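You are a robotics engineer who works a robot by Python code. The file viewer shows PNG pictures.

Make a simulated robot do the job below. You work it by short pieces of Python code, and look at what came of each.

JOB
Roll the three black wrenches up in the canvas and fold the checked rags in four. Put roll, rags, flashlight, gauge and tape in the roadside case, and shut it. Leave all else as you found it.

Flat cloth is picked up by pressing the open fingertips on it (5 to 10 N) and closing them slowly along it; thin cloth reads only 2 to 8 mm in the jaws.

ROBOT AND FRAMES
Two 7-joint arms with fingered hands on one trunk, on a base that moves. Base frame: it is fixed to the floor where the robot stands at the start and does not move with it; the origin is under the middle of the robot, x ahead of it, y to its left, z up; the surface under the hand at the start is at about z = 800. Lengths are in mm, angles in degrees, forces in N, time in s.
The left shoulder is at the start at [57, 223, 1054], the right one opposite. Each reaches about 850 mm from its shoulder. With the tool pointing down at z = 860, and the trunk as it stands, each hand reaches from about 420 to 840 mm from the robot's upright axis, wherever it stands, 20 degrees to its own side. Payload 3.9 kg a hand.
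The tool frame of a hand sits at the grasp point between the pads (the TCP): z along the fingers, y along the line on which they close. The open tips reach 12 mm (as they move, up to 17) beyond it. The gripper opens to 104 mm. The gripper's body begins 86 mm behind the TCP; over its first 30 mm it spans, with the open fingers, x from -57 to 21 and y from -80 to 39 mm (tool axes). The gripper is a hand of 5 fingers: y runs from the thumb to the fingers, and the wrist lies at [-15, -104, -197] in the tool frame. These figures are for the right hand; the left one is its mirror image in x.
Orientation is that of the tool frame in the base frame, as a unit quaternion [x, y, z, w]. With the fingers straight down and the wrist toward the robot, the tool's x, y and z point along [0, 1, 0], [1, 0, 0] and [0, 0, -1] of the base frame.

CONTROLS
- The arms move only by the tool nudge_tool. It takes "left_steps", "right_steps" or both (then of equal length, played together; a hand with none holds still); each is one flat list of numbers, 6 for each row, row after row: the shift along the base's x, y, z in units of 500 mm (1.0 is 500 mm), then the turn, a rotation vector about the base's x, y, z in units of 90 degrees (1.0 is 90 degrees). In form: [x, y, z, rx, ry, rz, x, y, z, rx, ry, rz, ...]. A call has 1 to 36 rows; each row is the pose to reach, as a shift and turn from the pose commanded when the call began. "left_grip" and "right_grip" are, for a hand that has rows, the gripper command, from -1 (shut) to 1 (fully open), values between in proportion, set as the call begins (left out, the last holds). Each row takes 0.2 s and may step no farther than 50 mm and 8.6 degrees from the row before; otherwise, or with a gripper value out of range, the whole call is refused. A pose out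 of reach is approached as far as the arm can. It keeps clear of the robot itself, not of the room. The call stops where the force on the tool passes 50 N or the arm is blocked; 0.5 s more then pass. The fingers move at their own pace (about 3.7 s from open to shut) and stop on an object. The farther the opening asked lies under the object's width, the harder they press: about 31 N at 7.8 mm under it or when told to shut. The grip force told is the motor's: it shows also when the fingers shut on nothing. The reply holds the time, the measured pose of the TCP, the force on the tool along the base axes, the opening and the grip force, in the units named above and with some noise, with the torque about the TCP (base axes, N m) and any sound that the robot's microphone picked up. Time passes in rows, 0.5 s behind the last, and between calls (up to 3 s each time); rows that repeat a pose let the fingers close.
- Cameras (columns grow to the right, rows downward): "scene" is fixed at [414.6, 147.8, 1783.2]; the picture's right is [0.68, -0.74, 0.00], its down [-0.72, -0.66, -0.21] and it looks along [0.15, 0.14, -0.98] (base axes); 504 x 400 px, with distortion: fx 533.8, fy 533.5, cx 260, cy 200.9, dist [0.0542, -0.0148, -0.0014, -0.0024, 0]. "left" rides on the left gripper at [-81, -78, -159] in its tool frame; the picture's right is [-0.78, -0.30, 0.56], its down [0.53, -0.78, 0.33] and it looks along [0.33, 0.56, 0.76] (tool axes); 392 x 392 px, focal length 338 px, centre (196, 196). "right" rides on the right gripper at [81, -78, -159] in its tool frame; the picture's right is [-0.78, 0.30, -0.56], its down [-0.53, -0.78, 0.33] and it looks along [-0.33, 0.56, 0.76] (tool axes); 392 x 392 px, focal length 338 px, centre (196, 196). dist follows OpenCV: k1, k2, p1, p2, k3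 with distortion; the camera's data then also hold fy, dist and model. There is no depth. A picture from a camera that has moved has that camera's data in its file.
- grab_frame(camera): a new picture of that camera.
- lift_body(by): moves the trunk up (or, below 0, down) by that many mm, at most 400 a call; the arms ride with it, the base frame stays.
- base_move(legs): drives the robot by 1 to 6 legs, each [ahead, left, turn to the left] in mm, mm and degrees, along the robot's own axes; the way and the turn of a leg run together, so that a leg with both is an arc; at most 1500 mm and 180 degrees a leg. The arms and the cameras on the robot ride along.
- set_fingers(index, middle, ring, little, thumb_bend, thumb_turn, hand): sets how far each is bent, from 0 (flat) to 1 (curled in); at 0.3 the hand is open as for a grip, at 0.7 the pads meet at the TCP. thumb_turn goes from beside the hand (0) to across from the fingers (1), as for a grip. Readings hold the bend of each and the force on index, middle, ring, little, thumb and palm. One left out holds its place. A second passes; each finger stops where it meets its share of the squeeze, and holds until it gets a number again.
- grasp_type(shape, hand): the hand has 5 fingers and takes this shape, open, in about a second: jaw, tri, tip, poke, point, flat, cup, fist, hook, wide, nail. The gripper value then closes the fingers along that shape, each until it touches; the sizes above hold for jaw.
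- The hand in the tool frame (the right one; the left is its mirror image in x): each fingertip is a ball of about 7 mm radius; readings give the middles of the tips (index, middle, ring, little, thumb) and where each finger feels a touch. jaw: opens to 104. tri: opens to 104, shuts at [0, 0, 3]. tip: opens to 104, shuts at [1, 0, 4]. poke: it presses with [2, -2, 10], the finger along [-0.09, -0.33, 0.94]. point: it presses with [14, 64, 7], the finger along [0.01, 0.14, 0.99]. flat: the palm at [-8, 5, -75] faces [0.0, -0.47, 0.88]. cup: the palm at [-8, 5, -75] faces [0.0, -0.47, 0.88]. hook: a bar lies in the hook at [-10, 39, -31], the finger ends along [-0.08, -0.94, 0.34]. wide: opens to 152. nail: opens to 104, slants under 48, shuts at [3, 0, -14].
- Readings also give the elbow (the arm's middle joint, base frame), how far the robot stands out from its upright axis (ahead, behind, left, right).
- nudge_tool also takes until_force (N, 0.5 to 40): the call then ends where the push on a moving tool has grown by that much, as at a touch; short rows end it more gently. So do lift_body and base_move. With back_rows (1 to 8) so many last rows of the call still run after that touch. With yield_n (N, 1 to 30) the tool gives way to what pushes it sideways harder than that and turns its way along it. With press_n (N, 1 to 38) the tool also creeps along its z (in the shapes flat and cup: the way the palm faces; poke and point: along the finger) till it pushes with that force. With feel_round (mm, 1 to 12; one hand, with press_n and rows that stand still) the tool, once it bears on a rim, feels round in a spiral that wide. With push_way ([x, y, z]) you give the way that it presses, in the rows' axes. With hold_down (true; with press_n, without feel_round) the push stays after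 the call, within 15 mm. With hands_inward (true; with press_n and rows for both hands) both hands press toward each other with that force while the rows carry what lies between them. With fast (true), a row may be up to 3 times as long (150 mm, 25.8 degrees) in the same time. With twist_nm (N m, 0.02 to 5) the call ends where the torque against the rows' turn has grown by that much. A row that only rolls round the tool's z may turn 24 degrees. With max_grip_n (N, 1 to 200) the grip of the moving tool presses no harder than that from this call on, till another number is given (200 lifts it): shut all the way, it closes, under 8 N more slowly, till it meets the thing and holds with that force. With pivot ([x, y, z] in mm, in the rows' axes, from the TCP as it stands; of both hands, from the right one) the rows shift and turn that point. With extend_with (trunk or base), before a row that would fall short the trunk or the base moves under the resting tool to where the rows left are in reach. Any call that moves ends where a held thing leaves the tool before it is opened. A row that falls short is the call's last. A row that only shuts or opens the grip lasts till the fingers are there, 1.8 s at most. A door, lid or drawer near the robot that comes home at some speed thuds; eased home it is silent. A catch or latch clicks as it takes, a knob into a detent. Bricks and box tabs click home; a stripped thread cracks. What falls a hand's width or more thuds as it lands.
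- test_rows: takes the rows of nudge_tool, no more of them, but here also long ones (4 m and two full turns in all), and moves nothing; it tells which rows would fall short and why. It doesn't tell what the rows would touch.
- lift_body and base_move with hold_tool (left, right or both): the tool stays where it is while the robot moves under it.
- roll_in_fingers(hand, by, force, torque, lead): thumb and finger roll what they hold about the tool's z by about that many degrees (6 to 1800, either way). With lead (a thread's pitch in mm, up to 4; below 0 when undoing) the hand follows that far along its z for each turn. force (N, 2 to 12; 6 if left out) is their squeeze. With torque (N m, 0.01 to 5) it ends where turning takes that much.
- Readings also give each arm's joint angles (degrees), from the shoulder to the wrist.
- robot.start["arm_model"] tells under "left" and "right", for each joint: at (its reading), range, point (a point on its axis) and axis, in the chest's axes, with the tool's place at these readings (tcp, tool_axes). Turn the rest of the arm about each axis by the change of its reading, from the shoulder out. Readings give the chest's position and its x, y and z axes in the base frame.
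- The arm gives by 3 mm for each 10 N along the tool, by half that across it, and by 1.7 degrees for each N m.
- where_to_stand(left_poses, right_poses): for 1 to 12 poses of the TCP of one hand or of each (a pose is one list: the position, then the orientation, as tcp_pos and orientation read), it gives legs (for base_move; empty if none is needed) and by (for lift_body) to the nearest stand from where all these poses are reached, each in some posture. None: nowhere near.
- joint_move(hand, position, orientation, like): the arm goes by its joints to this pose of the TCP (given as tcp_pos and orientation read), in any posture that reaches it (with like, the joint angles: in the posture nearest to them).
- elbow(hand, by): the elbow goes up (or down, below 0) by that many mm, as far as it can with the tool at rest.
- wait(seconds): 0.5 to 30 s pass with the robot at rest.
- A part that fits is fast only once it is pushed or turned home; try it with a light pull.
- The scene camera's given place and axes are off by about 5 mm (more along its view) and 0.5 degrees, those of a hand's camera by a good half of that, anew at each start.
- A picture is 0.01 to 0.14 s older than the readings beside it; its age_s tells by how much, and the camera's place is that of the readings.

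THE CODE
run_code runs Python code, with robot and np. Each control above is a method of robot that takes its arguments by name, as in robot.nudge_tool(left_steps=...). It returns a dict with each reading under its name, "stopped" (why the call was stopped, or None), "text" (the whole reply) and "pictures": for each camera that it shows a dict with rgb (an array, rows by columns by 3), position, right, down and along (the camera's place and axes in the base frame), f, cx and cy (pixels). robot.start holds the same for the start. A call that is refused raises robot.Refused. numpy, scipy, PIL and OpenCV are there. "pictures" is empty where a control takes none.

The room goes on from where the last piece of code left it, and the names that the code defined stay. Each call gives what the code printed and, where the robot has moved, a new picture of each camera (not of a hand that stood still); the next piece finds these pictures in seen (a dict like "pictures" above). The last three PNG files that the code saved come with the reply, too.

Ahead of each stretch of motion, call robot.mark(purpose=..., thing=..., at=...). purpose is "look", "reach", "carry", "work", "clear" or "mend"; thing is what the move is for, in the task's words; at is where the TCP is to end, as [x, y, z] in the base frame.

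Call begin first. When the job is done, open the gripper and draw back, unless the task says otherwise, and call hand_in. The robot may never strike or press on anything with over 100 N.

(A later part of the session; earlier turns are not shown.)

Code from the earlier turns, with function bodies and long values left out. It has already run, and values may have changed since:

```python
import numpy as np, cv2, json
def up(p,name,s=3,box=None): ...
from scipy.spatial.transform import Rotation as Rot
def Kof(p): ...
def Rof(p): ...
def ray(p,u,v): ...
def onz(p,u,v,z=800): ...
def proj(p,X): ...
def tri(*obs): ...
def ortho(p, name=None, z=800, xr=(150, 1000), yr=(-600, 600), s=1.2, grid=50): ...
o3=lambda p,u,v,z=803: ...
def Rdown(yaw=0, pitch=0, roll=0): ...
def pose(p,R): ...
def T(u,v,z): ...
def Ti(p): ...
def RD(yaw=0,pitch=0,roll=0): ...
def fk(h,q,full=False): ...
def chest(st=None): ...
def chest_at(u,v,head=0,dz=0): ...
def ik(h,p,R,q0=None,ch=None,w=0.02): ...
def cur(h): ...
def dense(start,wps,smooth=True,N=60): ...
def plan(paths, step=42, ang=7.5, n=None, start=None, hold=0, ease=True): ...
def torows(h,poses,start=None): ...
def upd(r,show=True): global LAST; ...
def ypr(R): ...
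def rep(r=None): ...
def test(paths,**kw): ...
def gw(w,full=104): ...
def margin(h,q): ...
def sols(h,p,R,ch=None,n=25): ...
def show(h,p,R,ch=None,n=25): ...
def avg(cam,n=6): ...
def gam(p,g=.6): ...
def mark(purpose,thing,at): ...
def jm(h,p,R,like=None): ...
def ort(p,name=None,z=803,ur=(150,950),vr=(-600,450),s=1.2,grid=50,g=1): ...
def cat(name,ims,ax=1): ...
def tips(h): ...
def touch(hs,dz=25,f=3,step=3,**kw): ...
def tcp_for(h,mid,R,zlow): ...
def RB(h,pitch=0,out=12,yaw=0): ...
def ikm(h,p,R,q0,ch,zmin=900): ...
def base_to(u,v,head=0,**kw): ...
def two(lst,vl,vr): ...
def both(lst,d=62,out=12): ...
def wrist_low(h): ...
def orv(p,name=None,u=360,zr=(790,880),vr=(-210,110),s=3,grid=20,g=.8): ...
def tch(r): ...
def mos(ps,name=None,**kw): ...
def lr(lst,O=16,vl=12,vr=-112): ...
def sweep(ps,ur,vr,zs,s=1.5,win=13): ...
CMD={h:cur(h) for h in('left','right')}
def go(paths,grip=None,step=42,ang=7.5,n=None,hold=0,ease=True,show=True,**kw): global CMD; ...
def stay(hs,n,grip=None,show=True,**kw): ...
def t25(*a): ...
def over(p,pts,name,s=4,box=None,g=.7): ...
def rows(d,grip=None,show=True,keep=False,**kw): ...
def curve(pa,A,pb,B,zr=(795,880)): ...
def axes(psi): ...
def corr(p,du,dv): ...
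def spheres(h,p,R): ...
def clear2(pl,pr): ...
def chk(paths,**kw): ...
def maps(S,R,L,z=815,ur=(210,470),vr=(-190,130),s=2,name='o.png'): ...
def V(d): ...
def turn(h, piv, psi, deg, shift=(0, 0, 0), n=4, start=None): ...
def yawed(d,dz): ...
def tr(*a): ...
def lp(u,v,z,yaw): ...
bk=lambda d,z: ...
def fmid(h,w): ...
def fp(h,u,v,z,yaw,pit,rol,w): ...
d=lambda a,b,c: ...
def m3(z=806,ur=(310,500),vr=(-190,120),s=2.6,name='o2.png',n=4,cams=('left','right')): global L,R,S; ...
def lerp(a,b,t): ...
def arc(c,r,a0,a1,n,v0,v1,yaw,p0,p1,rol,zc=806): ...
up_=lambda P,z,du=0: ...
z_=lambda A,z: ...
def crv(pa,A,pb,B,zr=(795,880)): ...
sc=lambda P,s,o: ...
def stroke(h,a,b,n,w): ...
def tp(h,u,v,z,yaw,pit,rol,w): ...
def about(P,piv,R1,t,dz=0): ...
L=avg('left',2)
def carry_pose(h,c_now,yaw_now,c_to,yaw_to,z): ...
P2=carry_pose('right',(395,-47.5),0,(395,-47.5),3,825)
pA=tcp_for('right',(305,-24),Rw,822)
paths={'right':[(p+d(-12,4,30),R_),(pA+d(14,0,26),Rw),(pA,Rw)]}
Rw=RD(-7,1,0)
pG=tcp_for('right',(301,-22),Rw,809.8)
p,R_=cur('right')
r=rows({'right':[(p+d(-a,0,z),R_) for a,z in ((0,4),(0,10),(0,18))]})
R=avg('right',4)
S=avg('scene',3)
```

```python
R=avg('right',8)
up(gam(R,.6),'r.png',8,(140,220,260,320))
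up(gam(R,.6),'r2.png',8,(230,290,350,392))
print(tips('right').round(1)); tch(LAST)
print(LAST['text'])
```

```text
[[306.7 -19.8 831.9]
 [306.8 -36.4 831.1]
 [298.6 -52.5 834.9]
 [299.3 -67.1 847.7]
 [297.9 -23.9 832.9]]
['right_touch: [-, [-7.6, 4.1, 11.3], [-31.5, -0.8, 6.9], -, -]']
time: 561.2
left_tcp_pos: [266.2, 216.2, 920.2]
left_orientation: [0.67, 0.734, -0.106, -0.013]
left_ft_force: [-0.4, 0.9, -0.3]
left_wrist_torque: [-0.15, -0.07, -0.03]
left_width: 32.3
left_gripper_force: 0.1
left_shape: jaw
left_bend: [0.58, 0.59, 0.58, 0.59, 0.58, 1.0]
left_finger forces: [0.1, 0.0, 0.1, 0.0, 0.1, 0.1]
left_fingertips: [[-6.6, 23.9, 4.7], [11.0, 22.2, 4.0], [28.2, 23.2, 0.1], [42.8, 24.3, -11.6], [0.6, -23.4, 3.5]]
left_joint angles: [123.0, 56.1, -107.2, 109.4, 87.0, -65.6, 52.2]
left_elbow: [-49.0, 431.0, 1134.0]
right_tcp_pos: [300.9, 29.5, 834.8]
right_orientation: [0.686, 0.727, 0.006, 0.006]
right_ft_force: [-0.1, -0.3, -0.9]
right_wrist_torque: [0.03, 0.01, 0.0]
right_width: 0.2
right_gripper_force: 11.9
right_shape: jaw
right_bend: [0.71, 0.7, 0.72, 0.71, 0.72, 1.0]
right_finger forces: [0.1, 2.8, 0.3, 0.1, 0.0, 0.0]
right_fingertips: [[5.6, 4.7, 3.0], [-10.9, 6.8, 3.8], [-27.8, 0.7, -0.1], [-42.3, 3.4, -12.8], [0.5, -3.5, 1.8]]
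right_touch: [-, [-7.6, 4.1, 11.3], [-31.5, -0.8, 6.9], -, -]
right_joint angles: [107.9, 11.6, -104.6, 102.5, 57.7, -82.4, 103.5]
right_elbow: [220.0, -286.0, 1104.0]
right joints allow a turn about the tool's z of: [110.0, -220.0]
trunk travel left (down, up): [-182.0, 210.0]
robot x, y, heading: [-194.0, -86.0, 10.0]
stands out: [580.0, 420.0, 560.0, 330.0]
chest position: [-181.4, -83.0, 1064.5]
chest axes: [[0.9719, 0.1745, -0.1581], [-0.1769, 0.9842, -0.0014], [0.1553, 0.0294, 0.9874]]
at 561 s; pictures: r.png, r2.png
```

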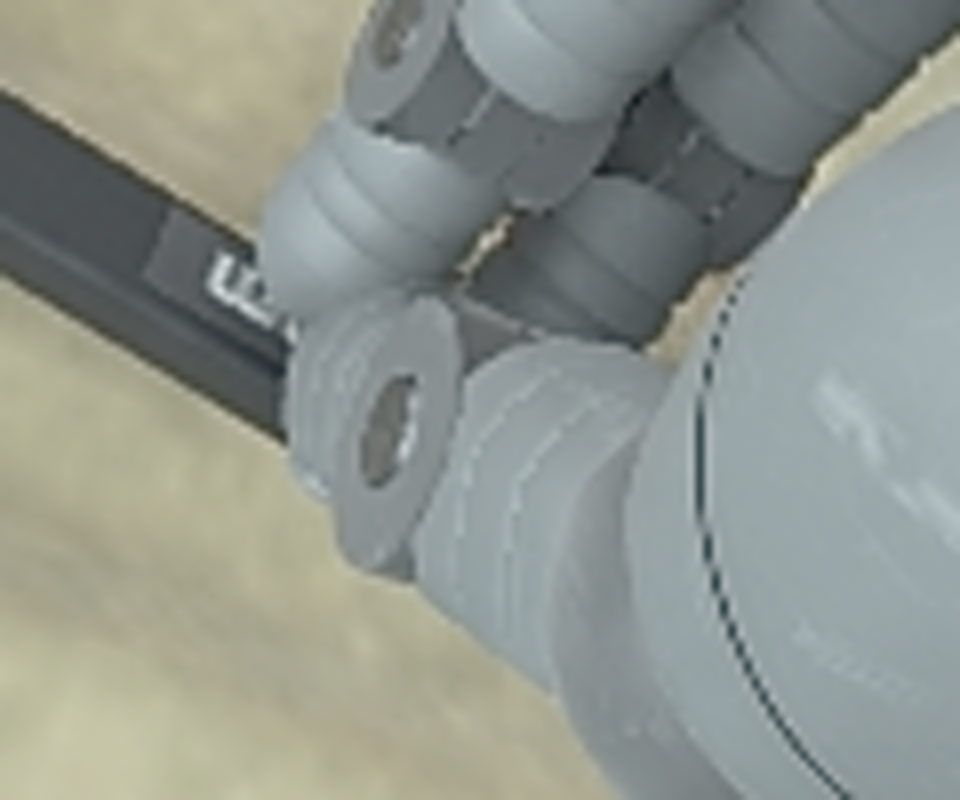

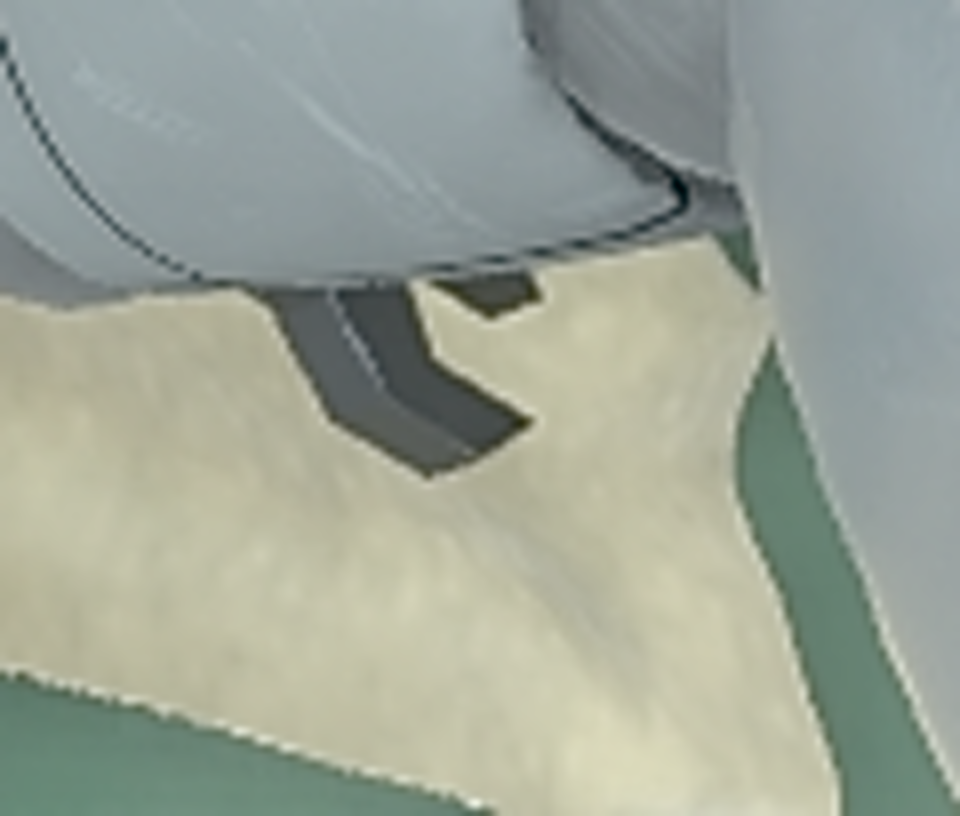

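```python
P1=carry_pose('right',(299,-24),-7.5,(394,-47),2.5,841)
Rl=Rot.from_rotvec(V(np.array([1.,0,0]))*np.radians(4))*P1[1]
P1=(P1[0],Rl)
mark('carry','small black wrench',P1[0])
p,R_=cur('right')
paths={'right':[(p+d(22,-5,12),RD(-5,1,1)),P1]}
pl=plan(paths,step=16)
r=rows({'right':pl['right'][:2]})
R=avg('right',2)
up(R,'r0.png',2)
if r['right_ft_force'][2]>-1.8 and r['right_ft_force'][2]<-0.4:
    r=rows({'right':pl['right'][2:]},keep=True)
R=avg('right',4);S=avg('scene',3)
up(R,'r.png',2.5)
cat('a.png',[ort(R,None,z=831,ur=(350,440),vr=(-170,90),s=4,g=.6,grid=10),ort(R,None,z=815,ur=(350,440),vr=(-170,90),s=4,g=.6,grid=10),ort(corr(S,5,-8),None,z=822,ur=(350,440),vr=(-170,90),s=4,g=.6,grid=10)],0)
```

```text
t 562.1 stopped: None
  L uvz [300.8 165.1 919.9] ypr [ -4.5 -10.1  -7.1] F [-0.4, 0.7, -0.1] w 32.3 g 0.0 ff [0.0, 0.1, 0.0, 0.0, 0.0, 0.1]
  R uvz [320.7 -28.4 846.3] ypr [-5.7  0.9  1.2] F [0.0, -0.2, -0.6] w 0.2 g 12.0 ff [0.1, 2.7, 0.3, 0.0, 0.1, 0.1]
   ["right joints allow a turn about the tool's z of: [120.0, -180.0]"]
t 563.8 stopped: None
  L uvz [300.7 165.1 919.9] ypr [ -4.5 -10.1  -7.1] F [-0.3, 0.7, 0.0] w 32.3 g 0.0 ff [0.0, 0.1, 0.1, 0.0, 0.1, 0.1]
  R uvz [396.2 -47.9 840.5] ypr [2.7 1.1 4.1] F [0.0, -0.1, -0.8] w 0.2 g 12.0 ff [0.1, 2.7, 0.4, 0.0, 0.0, 0.0]
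   ["right joints allow a turn about the tool's z of: [100.0, -110.0]"]
at 564 s; pictures: scene, right, r0.png, r.png, a.png
```

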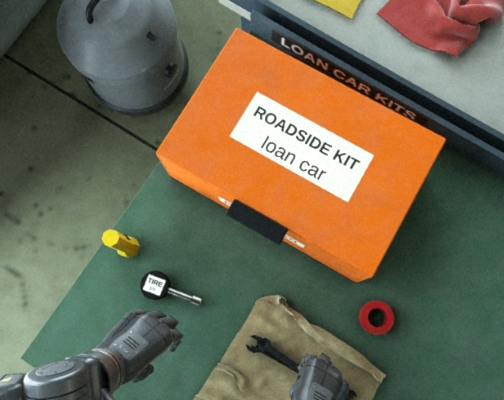

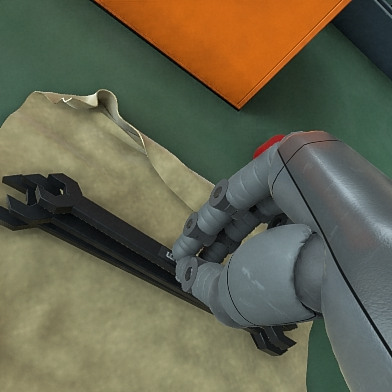

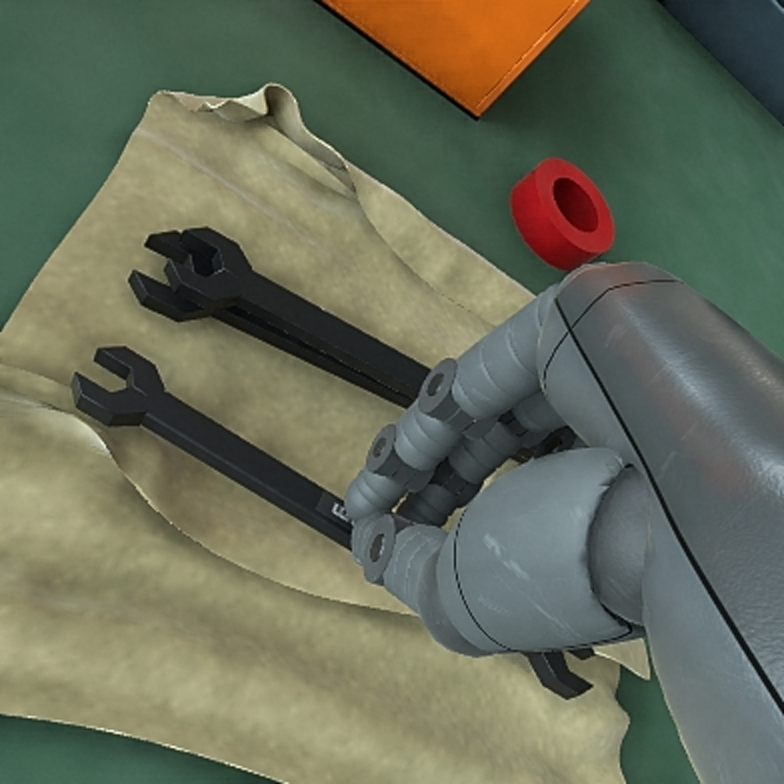

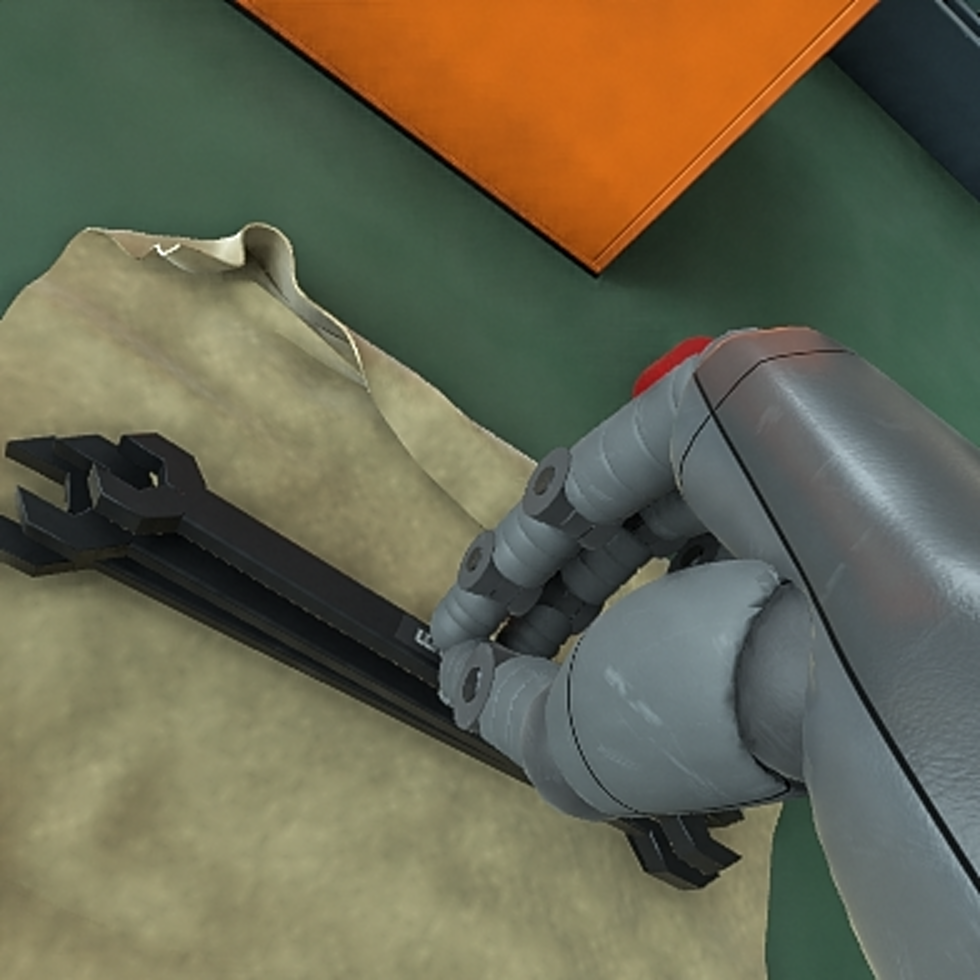

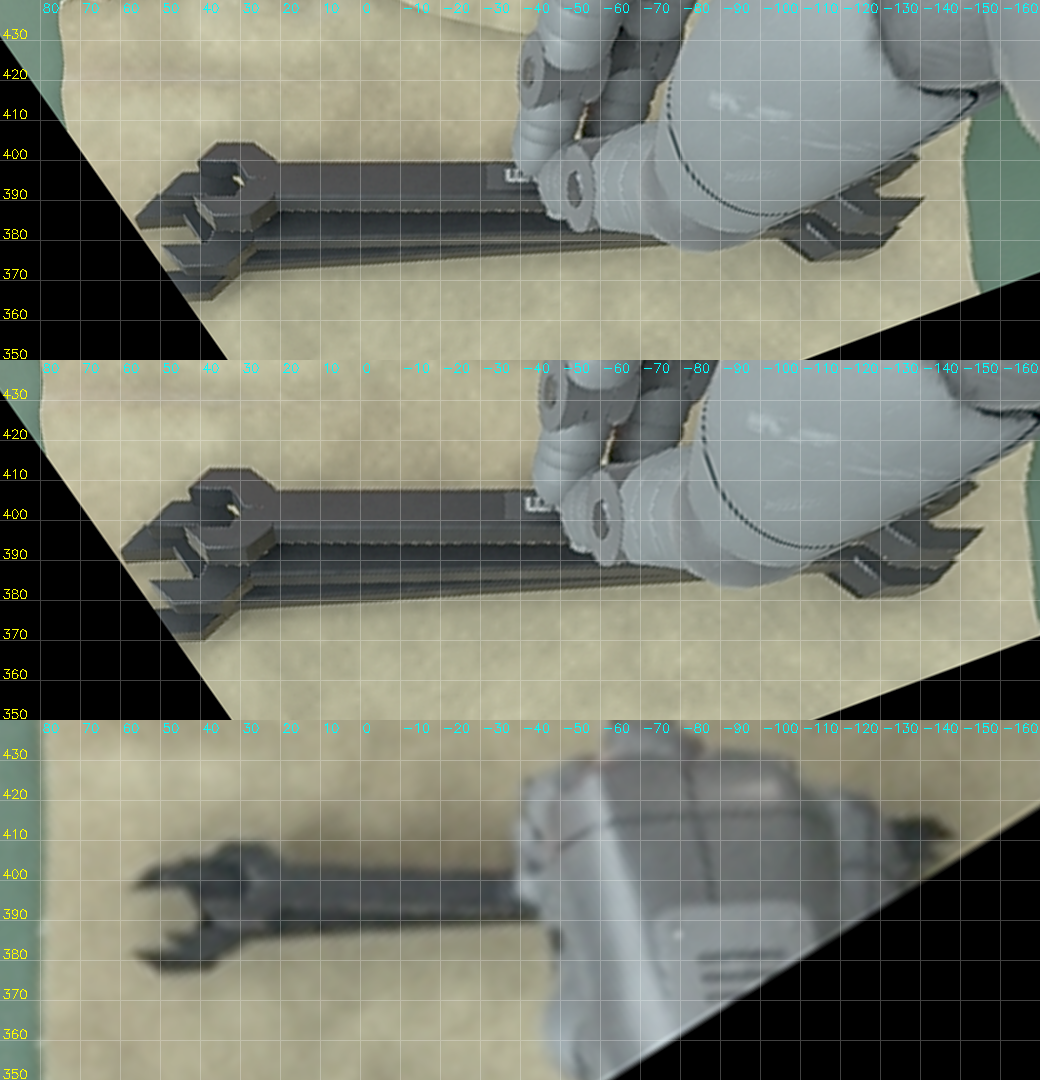

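```python
P2=carry_pose('right',(395,-49),0,(394.5,-47.5),2.2,830.5)
mark('carry','small black wrench',P2[0])
p,R_=cur('right')
r=rows({'right':[((p+P2[0])/2,P2[1]),P2]})
p,R_=P2
mark('clear','small black wrench',p+[0,0,25])
r=rows({'right':[(p+[0,0,z],R_) for z in (0,0,0,2,8)]},grip={'right':gw(24)},keep=True)
RLf=RD(-2,2,-7);RRf=RD(3,2,7)
PL=tp('left',447,46,836,-2,2,-7,30);PR=tp('right',448,-138,836,3,2,7,24)
mark('reach','far corners of the canvas',PR[0])
paths={'left':[(T(380,120,905),RD(-3,-4,-7)),(PL[0]+d(-10,8,22),PL[1]),PL],'right':[(p+d(14,-25,28),RD(3,1,5)),(PR[0]+d(-6,8,16),PR[1]),PR]}
chk(paths)
r=go(paths,grip={'left':gw(30)})
print(tips('left').round(1));print(tips('right').round(1))
m3(806,(350,520),(-200,110),3.2,'a.png',4,('left','right','scene'))
cat('c.png',[cv2.resize(L['rgb'],None,fx=2.2,fy=2.2),cv2.resize(R['rgb'],None,fx=2.2,fy=2.2)],1)
```

```text
t 564.6 stopped: None
  L uvz [300.5 165.  920. ] ypr [ -4.5 -10.1  -7.1] F [-0.5, 0.8, 0.2] w 32.3 g 0.1 ff [0.1, 0.1, 0.1, 0.1, 0.0, 0.1]
  R uvz [396.2 -45.8 833.3] ypr [5.  1.5 4.2] F [0.5, -0.5, 4.2] w 0.4 g 11.2 ff [0.0, 2.4, 0.0, 0.0, 0.0, 0.0]
   ["right joints allow a turn about the tool's z of: [100.0, -110.0]"]
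t 567.6 stopped: None
  L uvz [300.6 165.1 920. ] ypr [ -4.5 -10.1  -7.1] F [-0.4, 0.8, 0.0] w 32.3 g 0.0 ff [0.0, 0.1, 0.0, 0.0, 0.1, 0.0]
  R uvz [395.6 -45.7 838.2] ypr [5.  1.4 4.2] F [0.1, -0.2, 0.2] w 23.1 g 0.0 ff [0.1, 0.1, 0.0, 0.0, 0.1, 0.1]
   ["right joints allow a turn about the tool's z of: [100.0, -110.0]"]
cam/body clearance [(79, 175), (55, 168), (37, 165), (27, 162), (19, 159), (16, 157), (16, 157)]
7 rows: every row is in reach
t 570.1 stopped: None
  L uvz [469.7  45.  839.6] ypr [-2.   1.9 -7.1] F [-0.6, 1.0, 0.1] w 32.3 g 0.0 ff [0.0, 0.1, 0.0, 0.0, 0.0, 0.0]
  R uvz [ 468.3 -137.9  839.6] ypr [3.3 1.9 7.3] F [-0.2, -0.1, 0.2] w 23.1 g 0.1 ff [0.0, 0.1, 0.0, 0.0, 0.1, 0.0]
   ["left joints allow a turn about the tool's z of: [80.0, -80.0]", "right joints allow a turn about the tool's z of: [80.0, -80.0]"]
[[493.5  37.2 836.6]
 [492.4  54.8 835. ]
 [493.9  72.3 836.8]
 [495.1  88.2 846.6]
 [446.5  45.9 835.3]]
[[ 486.6 -129.4  837.1]
 [ 487.7 -146.7  835. ]
 [ 489.  -164.9  836.5]
 [ 492.1 -180.2  846.3]
 [ 448.2 -138.5  836.6]]
at 570 s; pictures: scene, right, left, a.png, c.png
```

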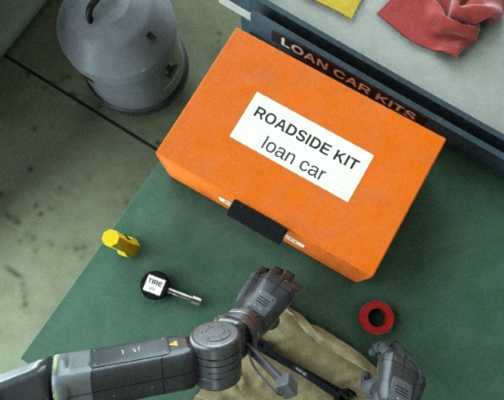

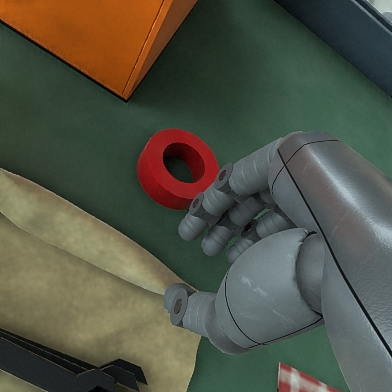

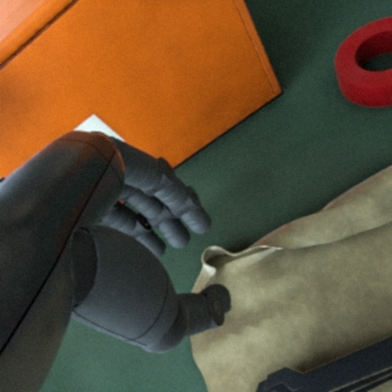

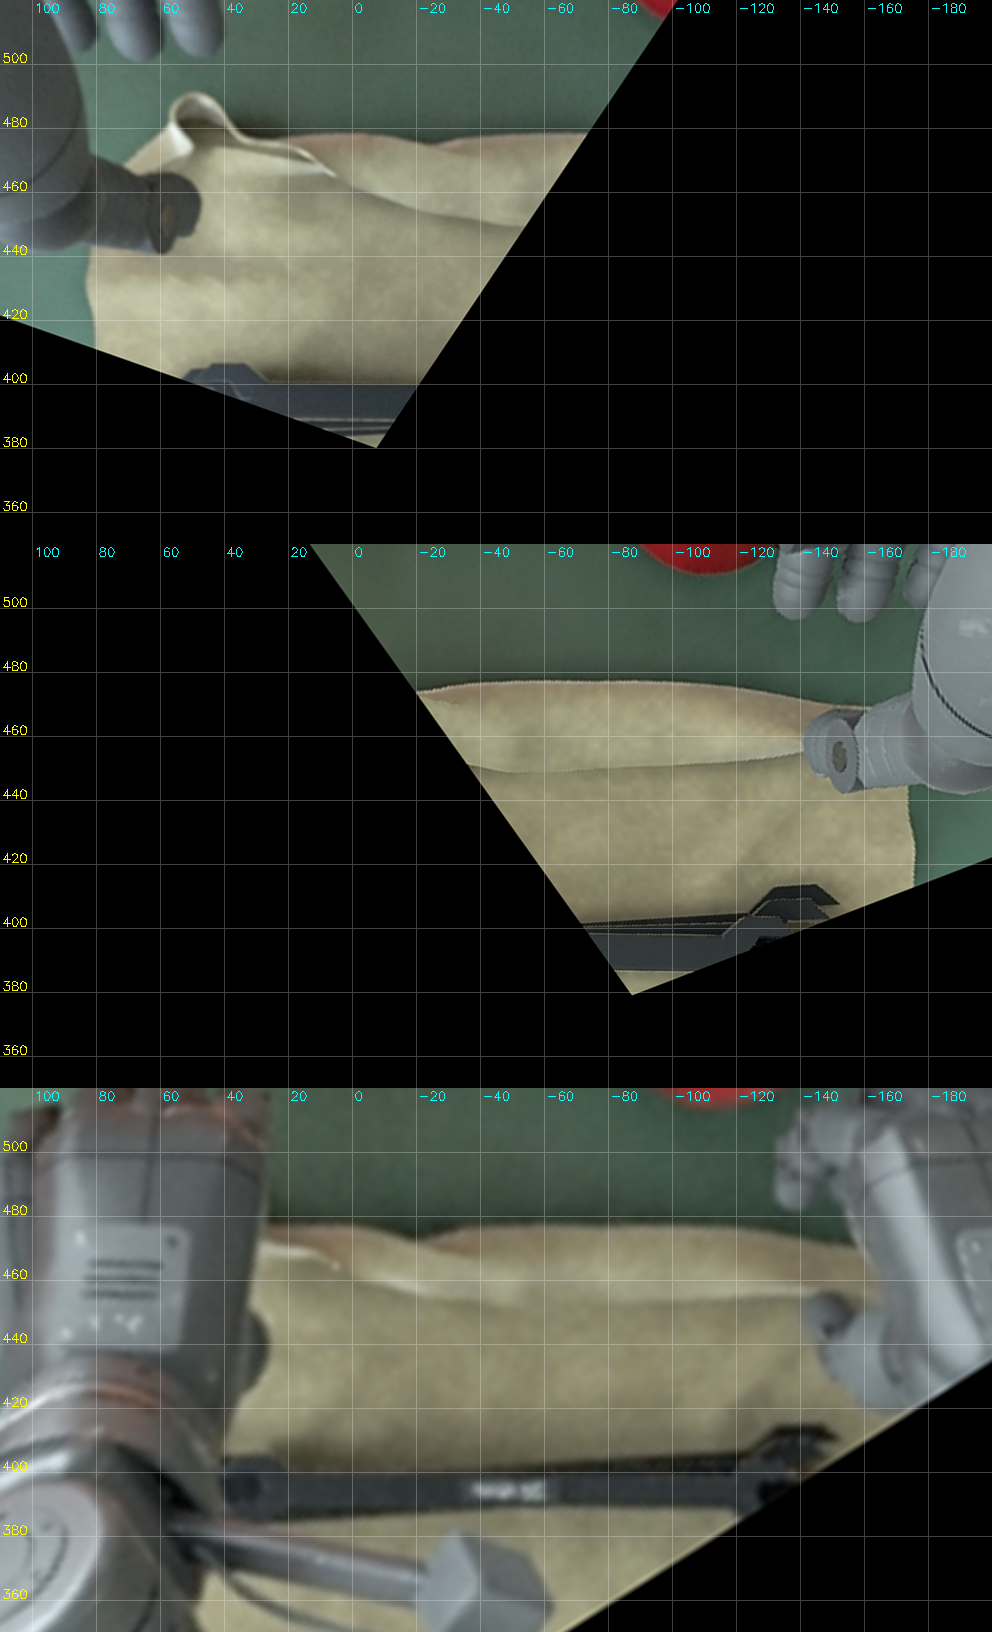

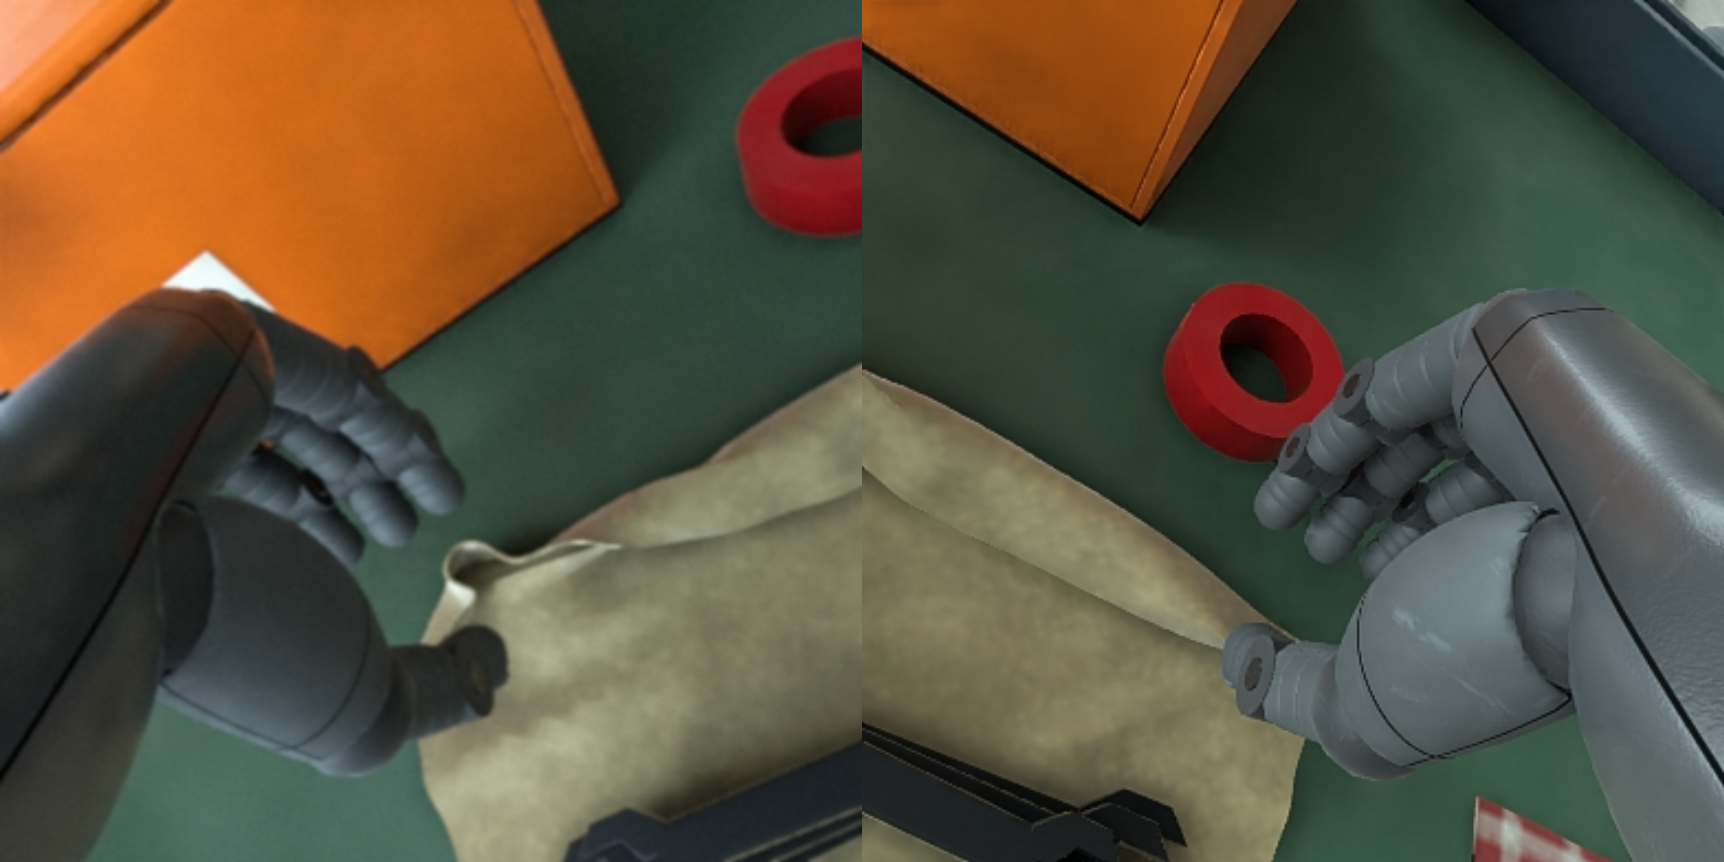

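```python
PL=tp('left',451,46,809.5,-2,2,-7,32);PR=tp('right',446,-136,810,3,2,7,23)
mark('reach','far corners of the canvas',PR[0])
r=go({'left':[PL],'right':[PR]},step=14)
r=stay(['left','right'],2,None,press_n=6,show=False)
print(tips('left').round(1));print(tips('right').round(1))
mark('work','far corners of the canvas',PR[0]+d(-9,0,0))
for h in('left','right'): CMD[h]=cur(h)
r=rows({h:[(CMD[h][0]+d(-s*k,0,0),CMD[h][1]) for k in (.2,.45,.7,.9,1,1,1)] for h,s in(('left',12),('right',9))},grip={'left':-1,'right':-1},keep=True,press_n=6,max_grip_n=200)
tch(r)
print(tips('left').round(1));print(tips('right').round(1))
m3(806,(350,520),(-200,110),3.2,'a.png',4,('left','right','scene'))
cat('c.png',[cv2.resize(L['rgb'],None,fx=2.2,fy=2.2),cv2.resize(R['rgb'],None,fx=2.2,fy=2.2)],1)
```

```text
t 571.0 stopped: None
  L uvz [474.7  45.8 813.2] ypr [-2.   1.9 -7.1] F [-0.5, 1.1, 0.7] w 32.3 g 0.1 ff [0.1, 0.0, 0.1, 0.0, 0.1, 0.1]
  R uvz [ 465.5 -135.4  813.4] ypr [3.  2.1 6.8] F [0.0, -0.2, 0.2] w 23.1 g 0.1 ff [0.1, 0.1, 0.1, 0.0, 0.0, 0.0]
   ["left joints allow a turn about the tool's z of: [80.0, -80.0]", "right joints allow a turn about the tool's z of: [80.0, -80.0]"]
[[498.3  37.5 810. ]
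 [497.1  55.1 808.4]
 [498.6  72.6 810.2]
 [499.9  88.6 820. ]
 [451.2  46.3 808.7]]
[[ 483.5 -127.1  810.6]
 [ 484.5 -144.5  808.6]
 [ 485.7 -162.7  810.3]
 [ 488.6 -177.9  820.3]
 [ 445.1 -135.9  809.8]]
t 573.5 stopped: None
  L uvz [464.6  45.4 814.1] ypr [-2.   2.2 -7.1] F [1.7, 1.6, 6.9] w 0.0 g 21.2 ff [0.0, 6.5, 0.0, 0.0, 0.1, 0.1]
  R uvz [ 456.5 -134.9  812.9] ypr [3.  2.4 6.8] F [-0.4, -2.0, 7.1] w 0.0 g 31.3 ff [0.0, 6.5, 0.1, 0.0, 0.1, 0.1]
   ["left joints allow a turn about the tool's z of: [80.0, -90.0]", "right joints allow a turn about the tool's z of: [90.0, -90.0]"]
['left_touch: [-, [15.7, -0.6, 11.5], -, -, -]', 'right_touch: [-, [-16.5, -1.3, 11.0], -, -, -]']
[[468.2  36.9 810.6]
 [467.2  55.5 807.4]
 [465.1  72.5 810. ]
 [467.6  88.9 821.4]
 [457.1  45.2 809.1]]
[[ 459.4 -126.7  809.6]
 [ 459.  -145.5  807.8]
 [ 458.9 -162.7  807.6]
 [ 460.9 -178.8  820.1]
 [ 449.5 -134.7  809.6]]
at 574 s; pictures: scene, right, left, a.png, c.png
```

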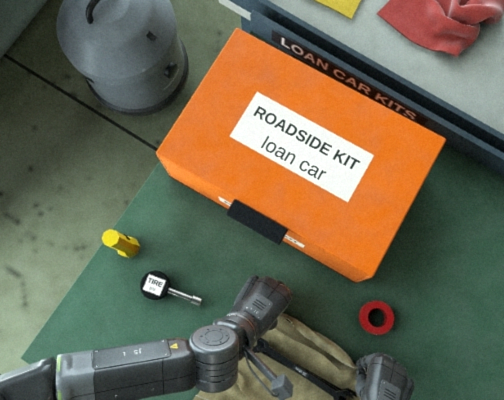

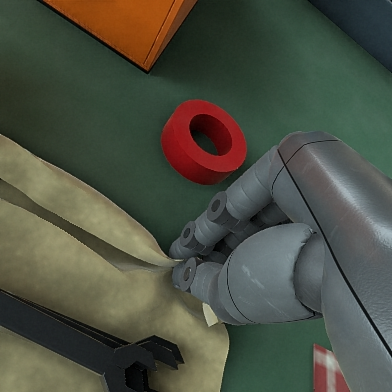

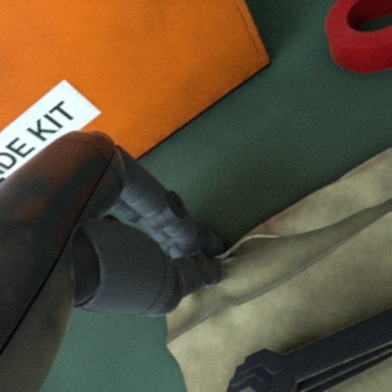

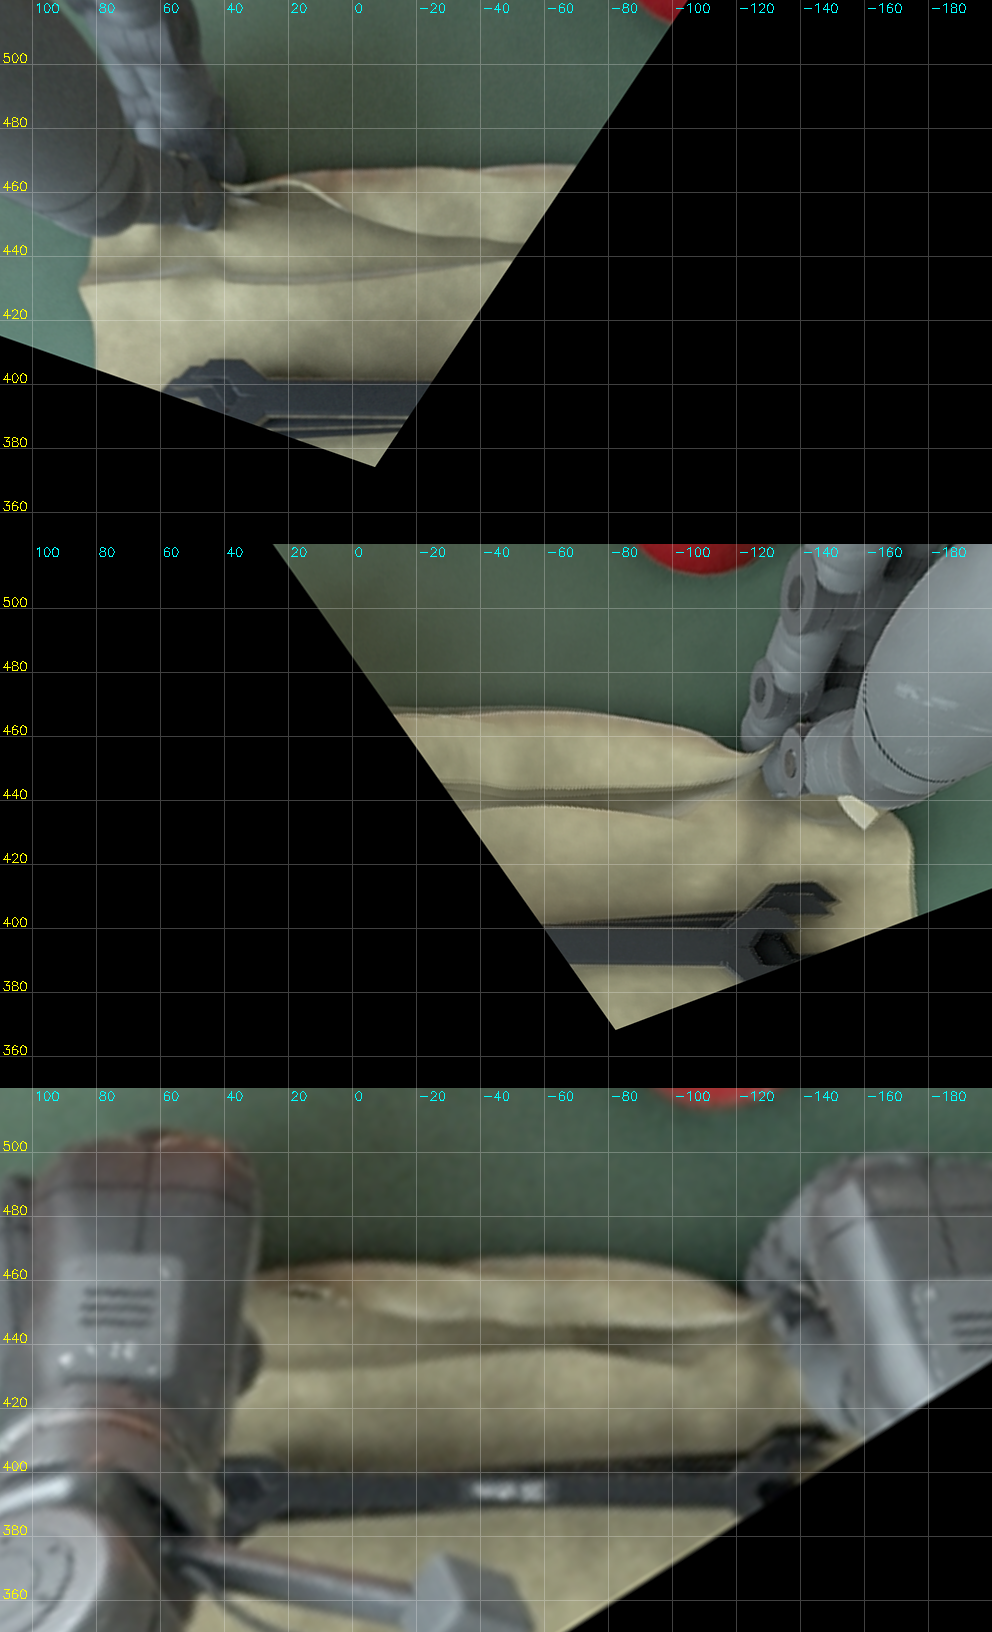

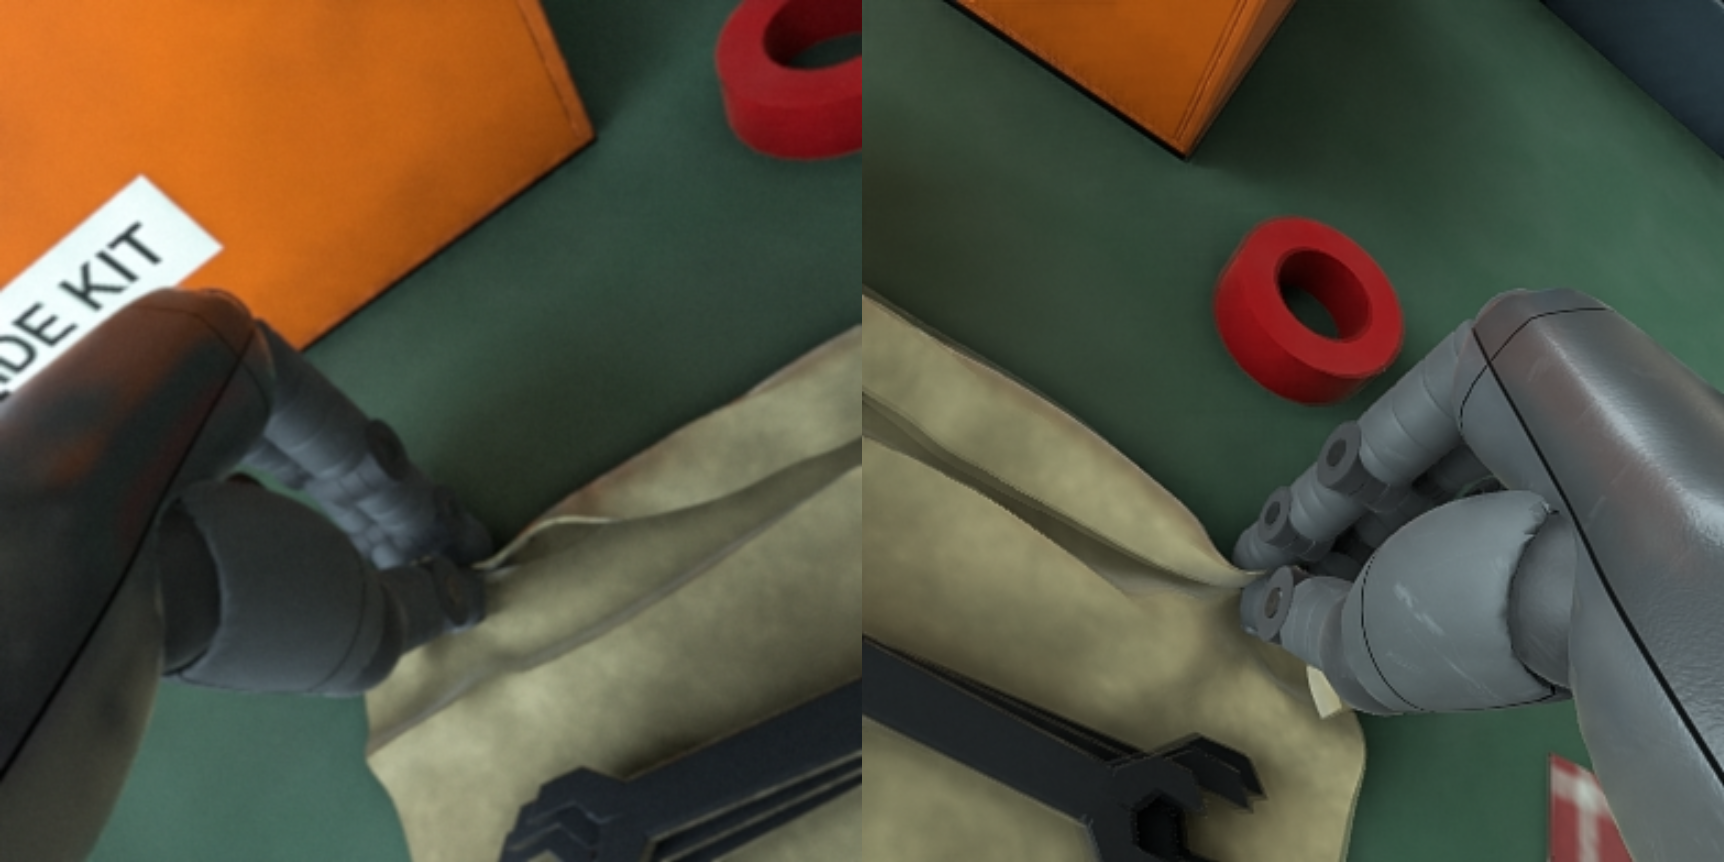

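```python
RLf=RD(-2,7,-7);RRf=RD(3,7,7)
paths={'left':[(T(458,45,832),RD(-2,3,-7)),(T(432,44,856),RD(-2,5,-7)),(T(398,44,858),RLf),(T(372,45,838),RLf)],
       'right':[(T(453,-135,830),RD(3,3,7)),(T(434,-134,848),RD(3,5,7)),(T(406,-134,849),RRf),(T(385,-135,838),RRf)]}
chk(paths,step=14)
mark('work','canvas flap over the wrenches',T(385,-135,838))
r=go(paths,step=14)
m3(820,(330,470),(-200,110),3.2,'a.png',4,('left','right','scene'))
cat('c.png',[cv2.resize(L['rgb'],None,fx=2.2,fy=2.2),cv2.resize(R['rgb'],None,fx=2.2,fy=2.2)],1)
```

```text
cam/body clearance [(13, 155), (13, 155), (12, 154), (11, 153), (11, 153), (11, 153), (11, 154), (12, 155), (13, 155), (13, 156)]
10 rows: every row is in reach
t 576.7 stopped: None
  L uvz [370.   46.  833.3] ypr [-2.   6.7 -6.9] F [-0.3, 1.0, -0.2] w 0.0 g 14.0 ff [0.0, 0.1, 0.0, 0.0, 0.0, 0.0]
  R uvz [ 385.4 -135.   836.4] ypr [3.  6.6 7. ] F [0.9, 1.0, 4.0] w 0.0 g 26.2 ff [0.1, 1.7, 0.0, 0.0, 0.1, 0.0]
   ["left joints allow a turn about the tool's z of: [40.0, -120.0]", "right joints allow a turn about the tool's z of: [140.0, -40.0]"]
at 577 s; pictures: scene, right, left, a.png, c.png
```

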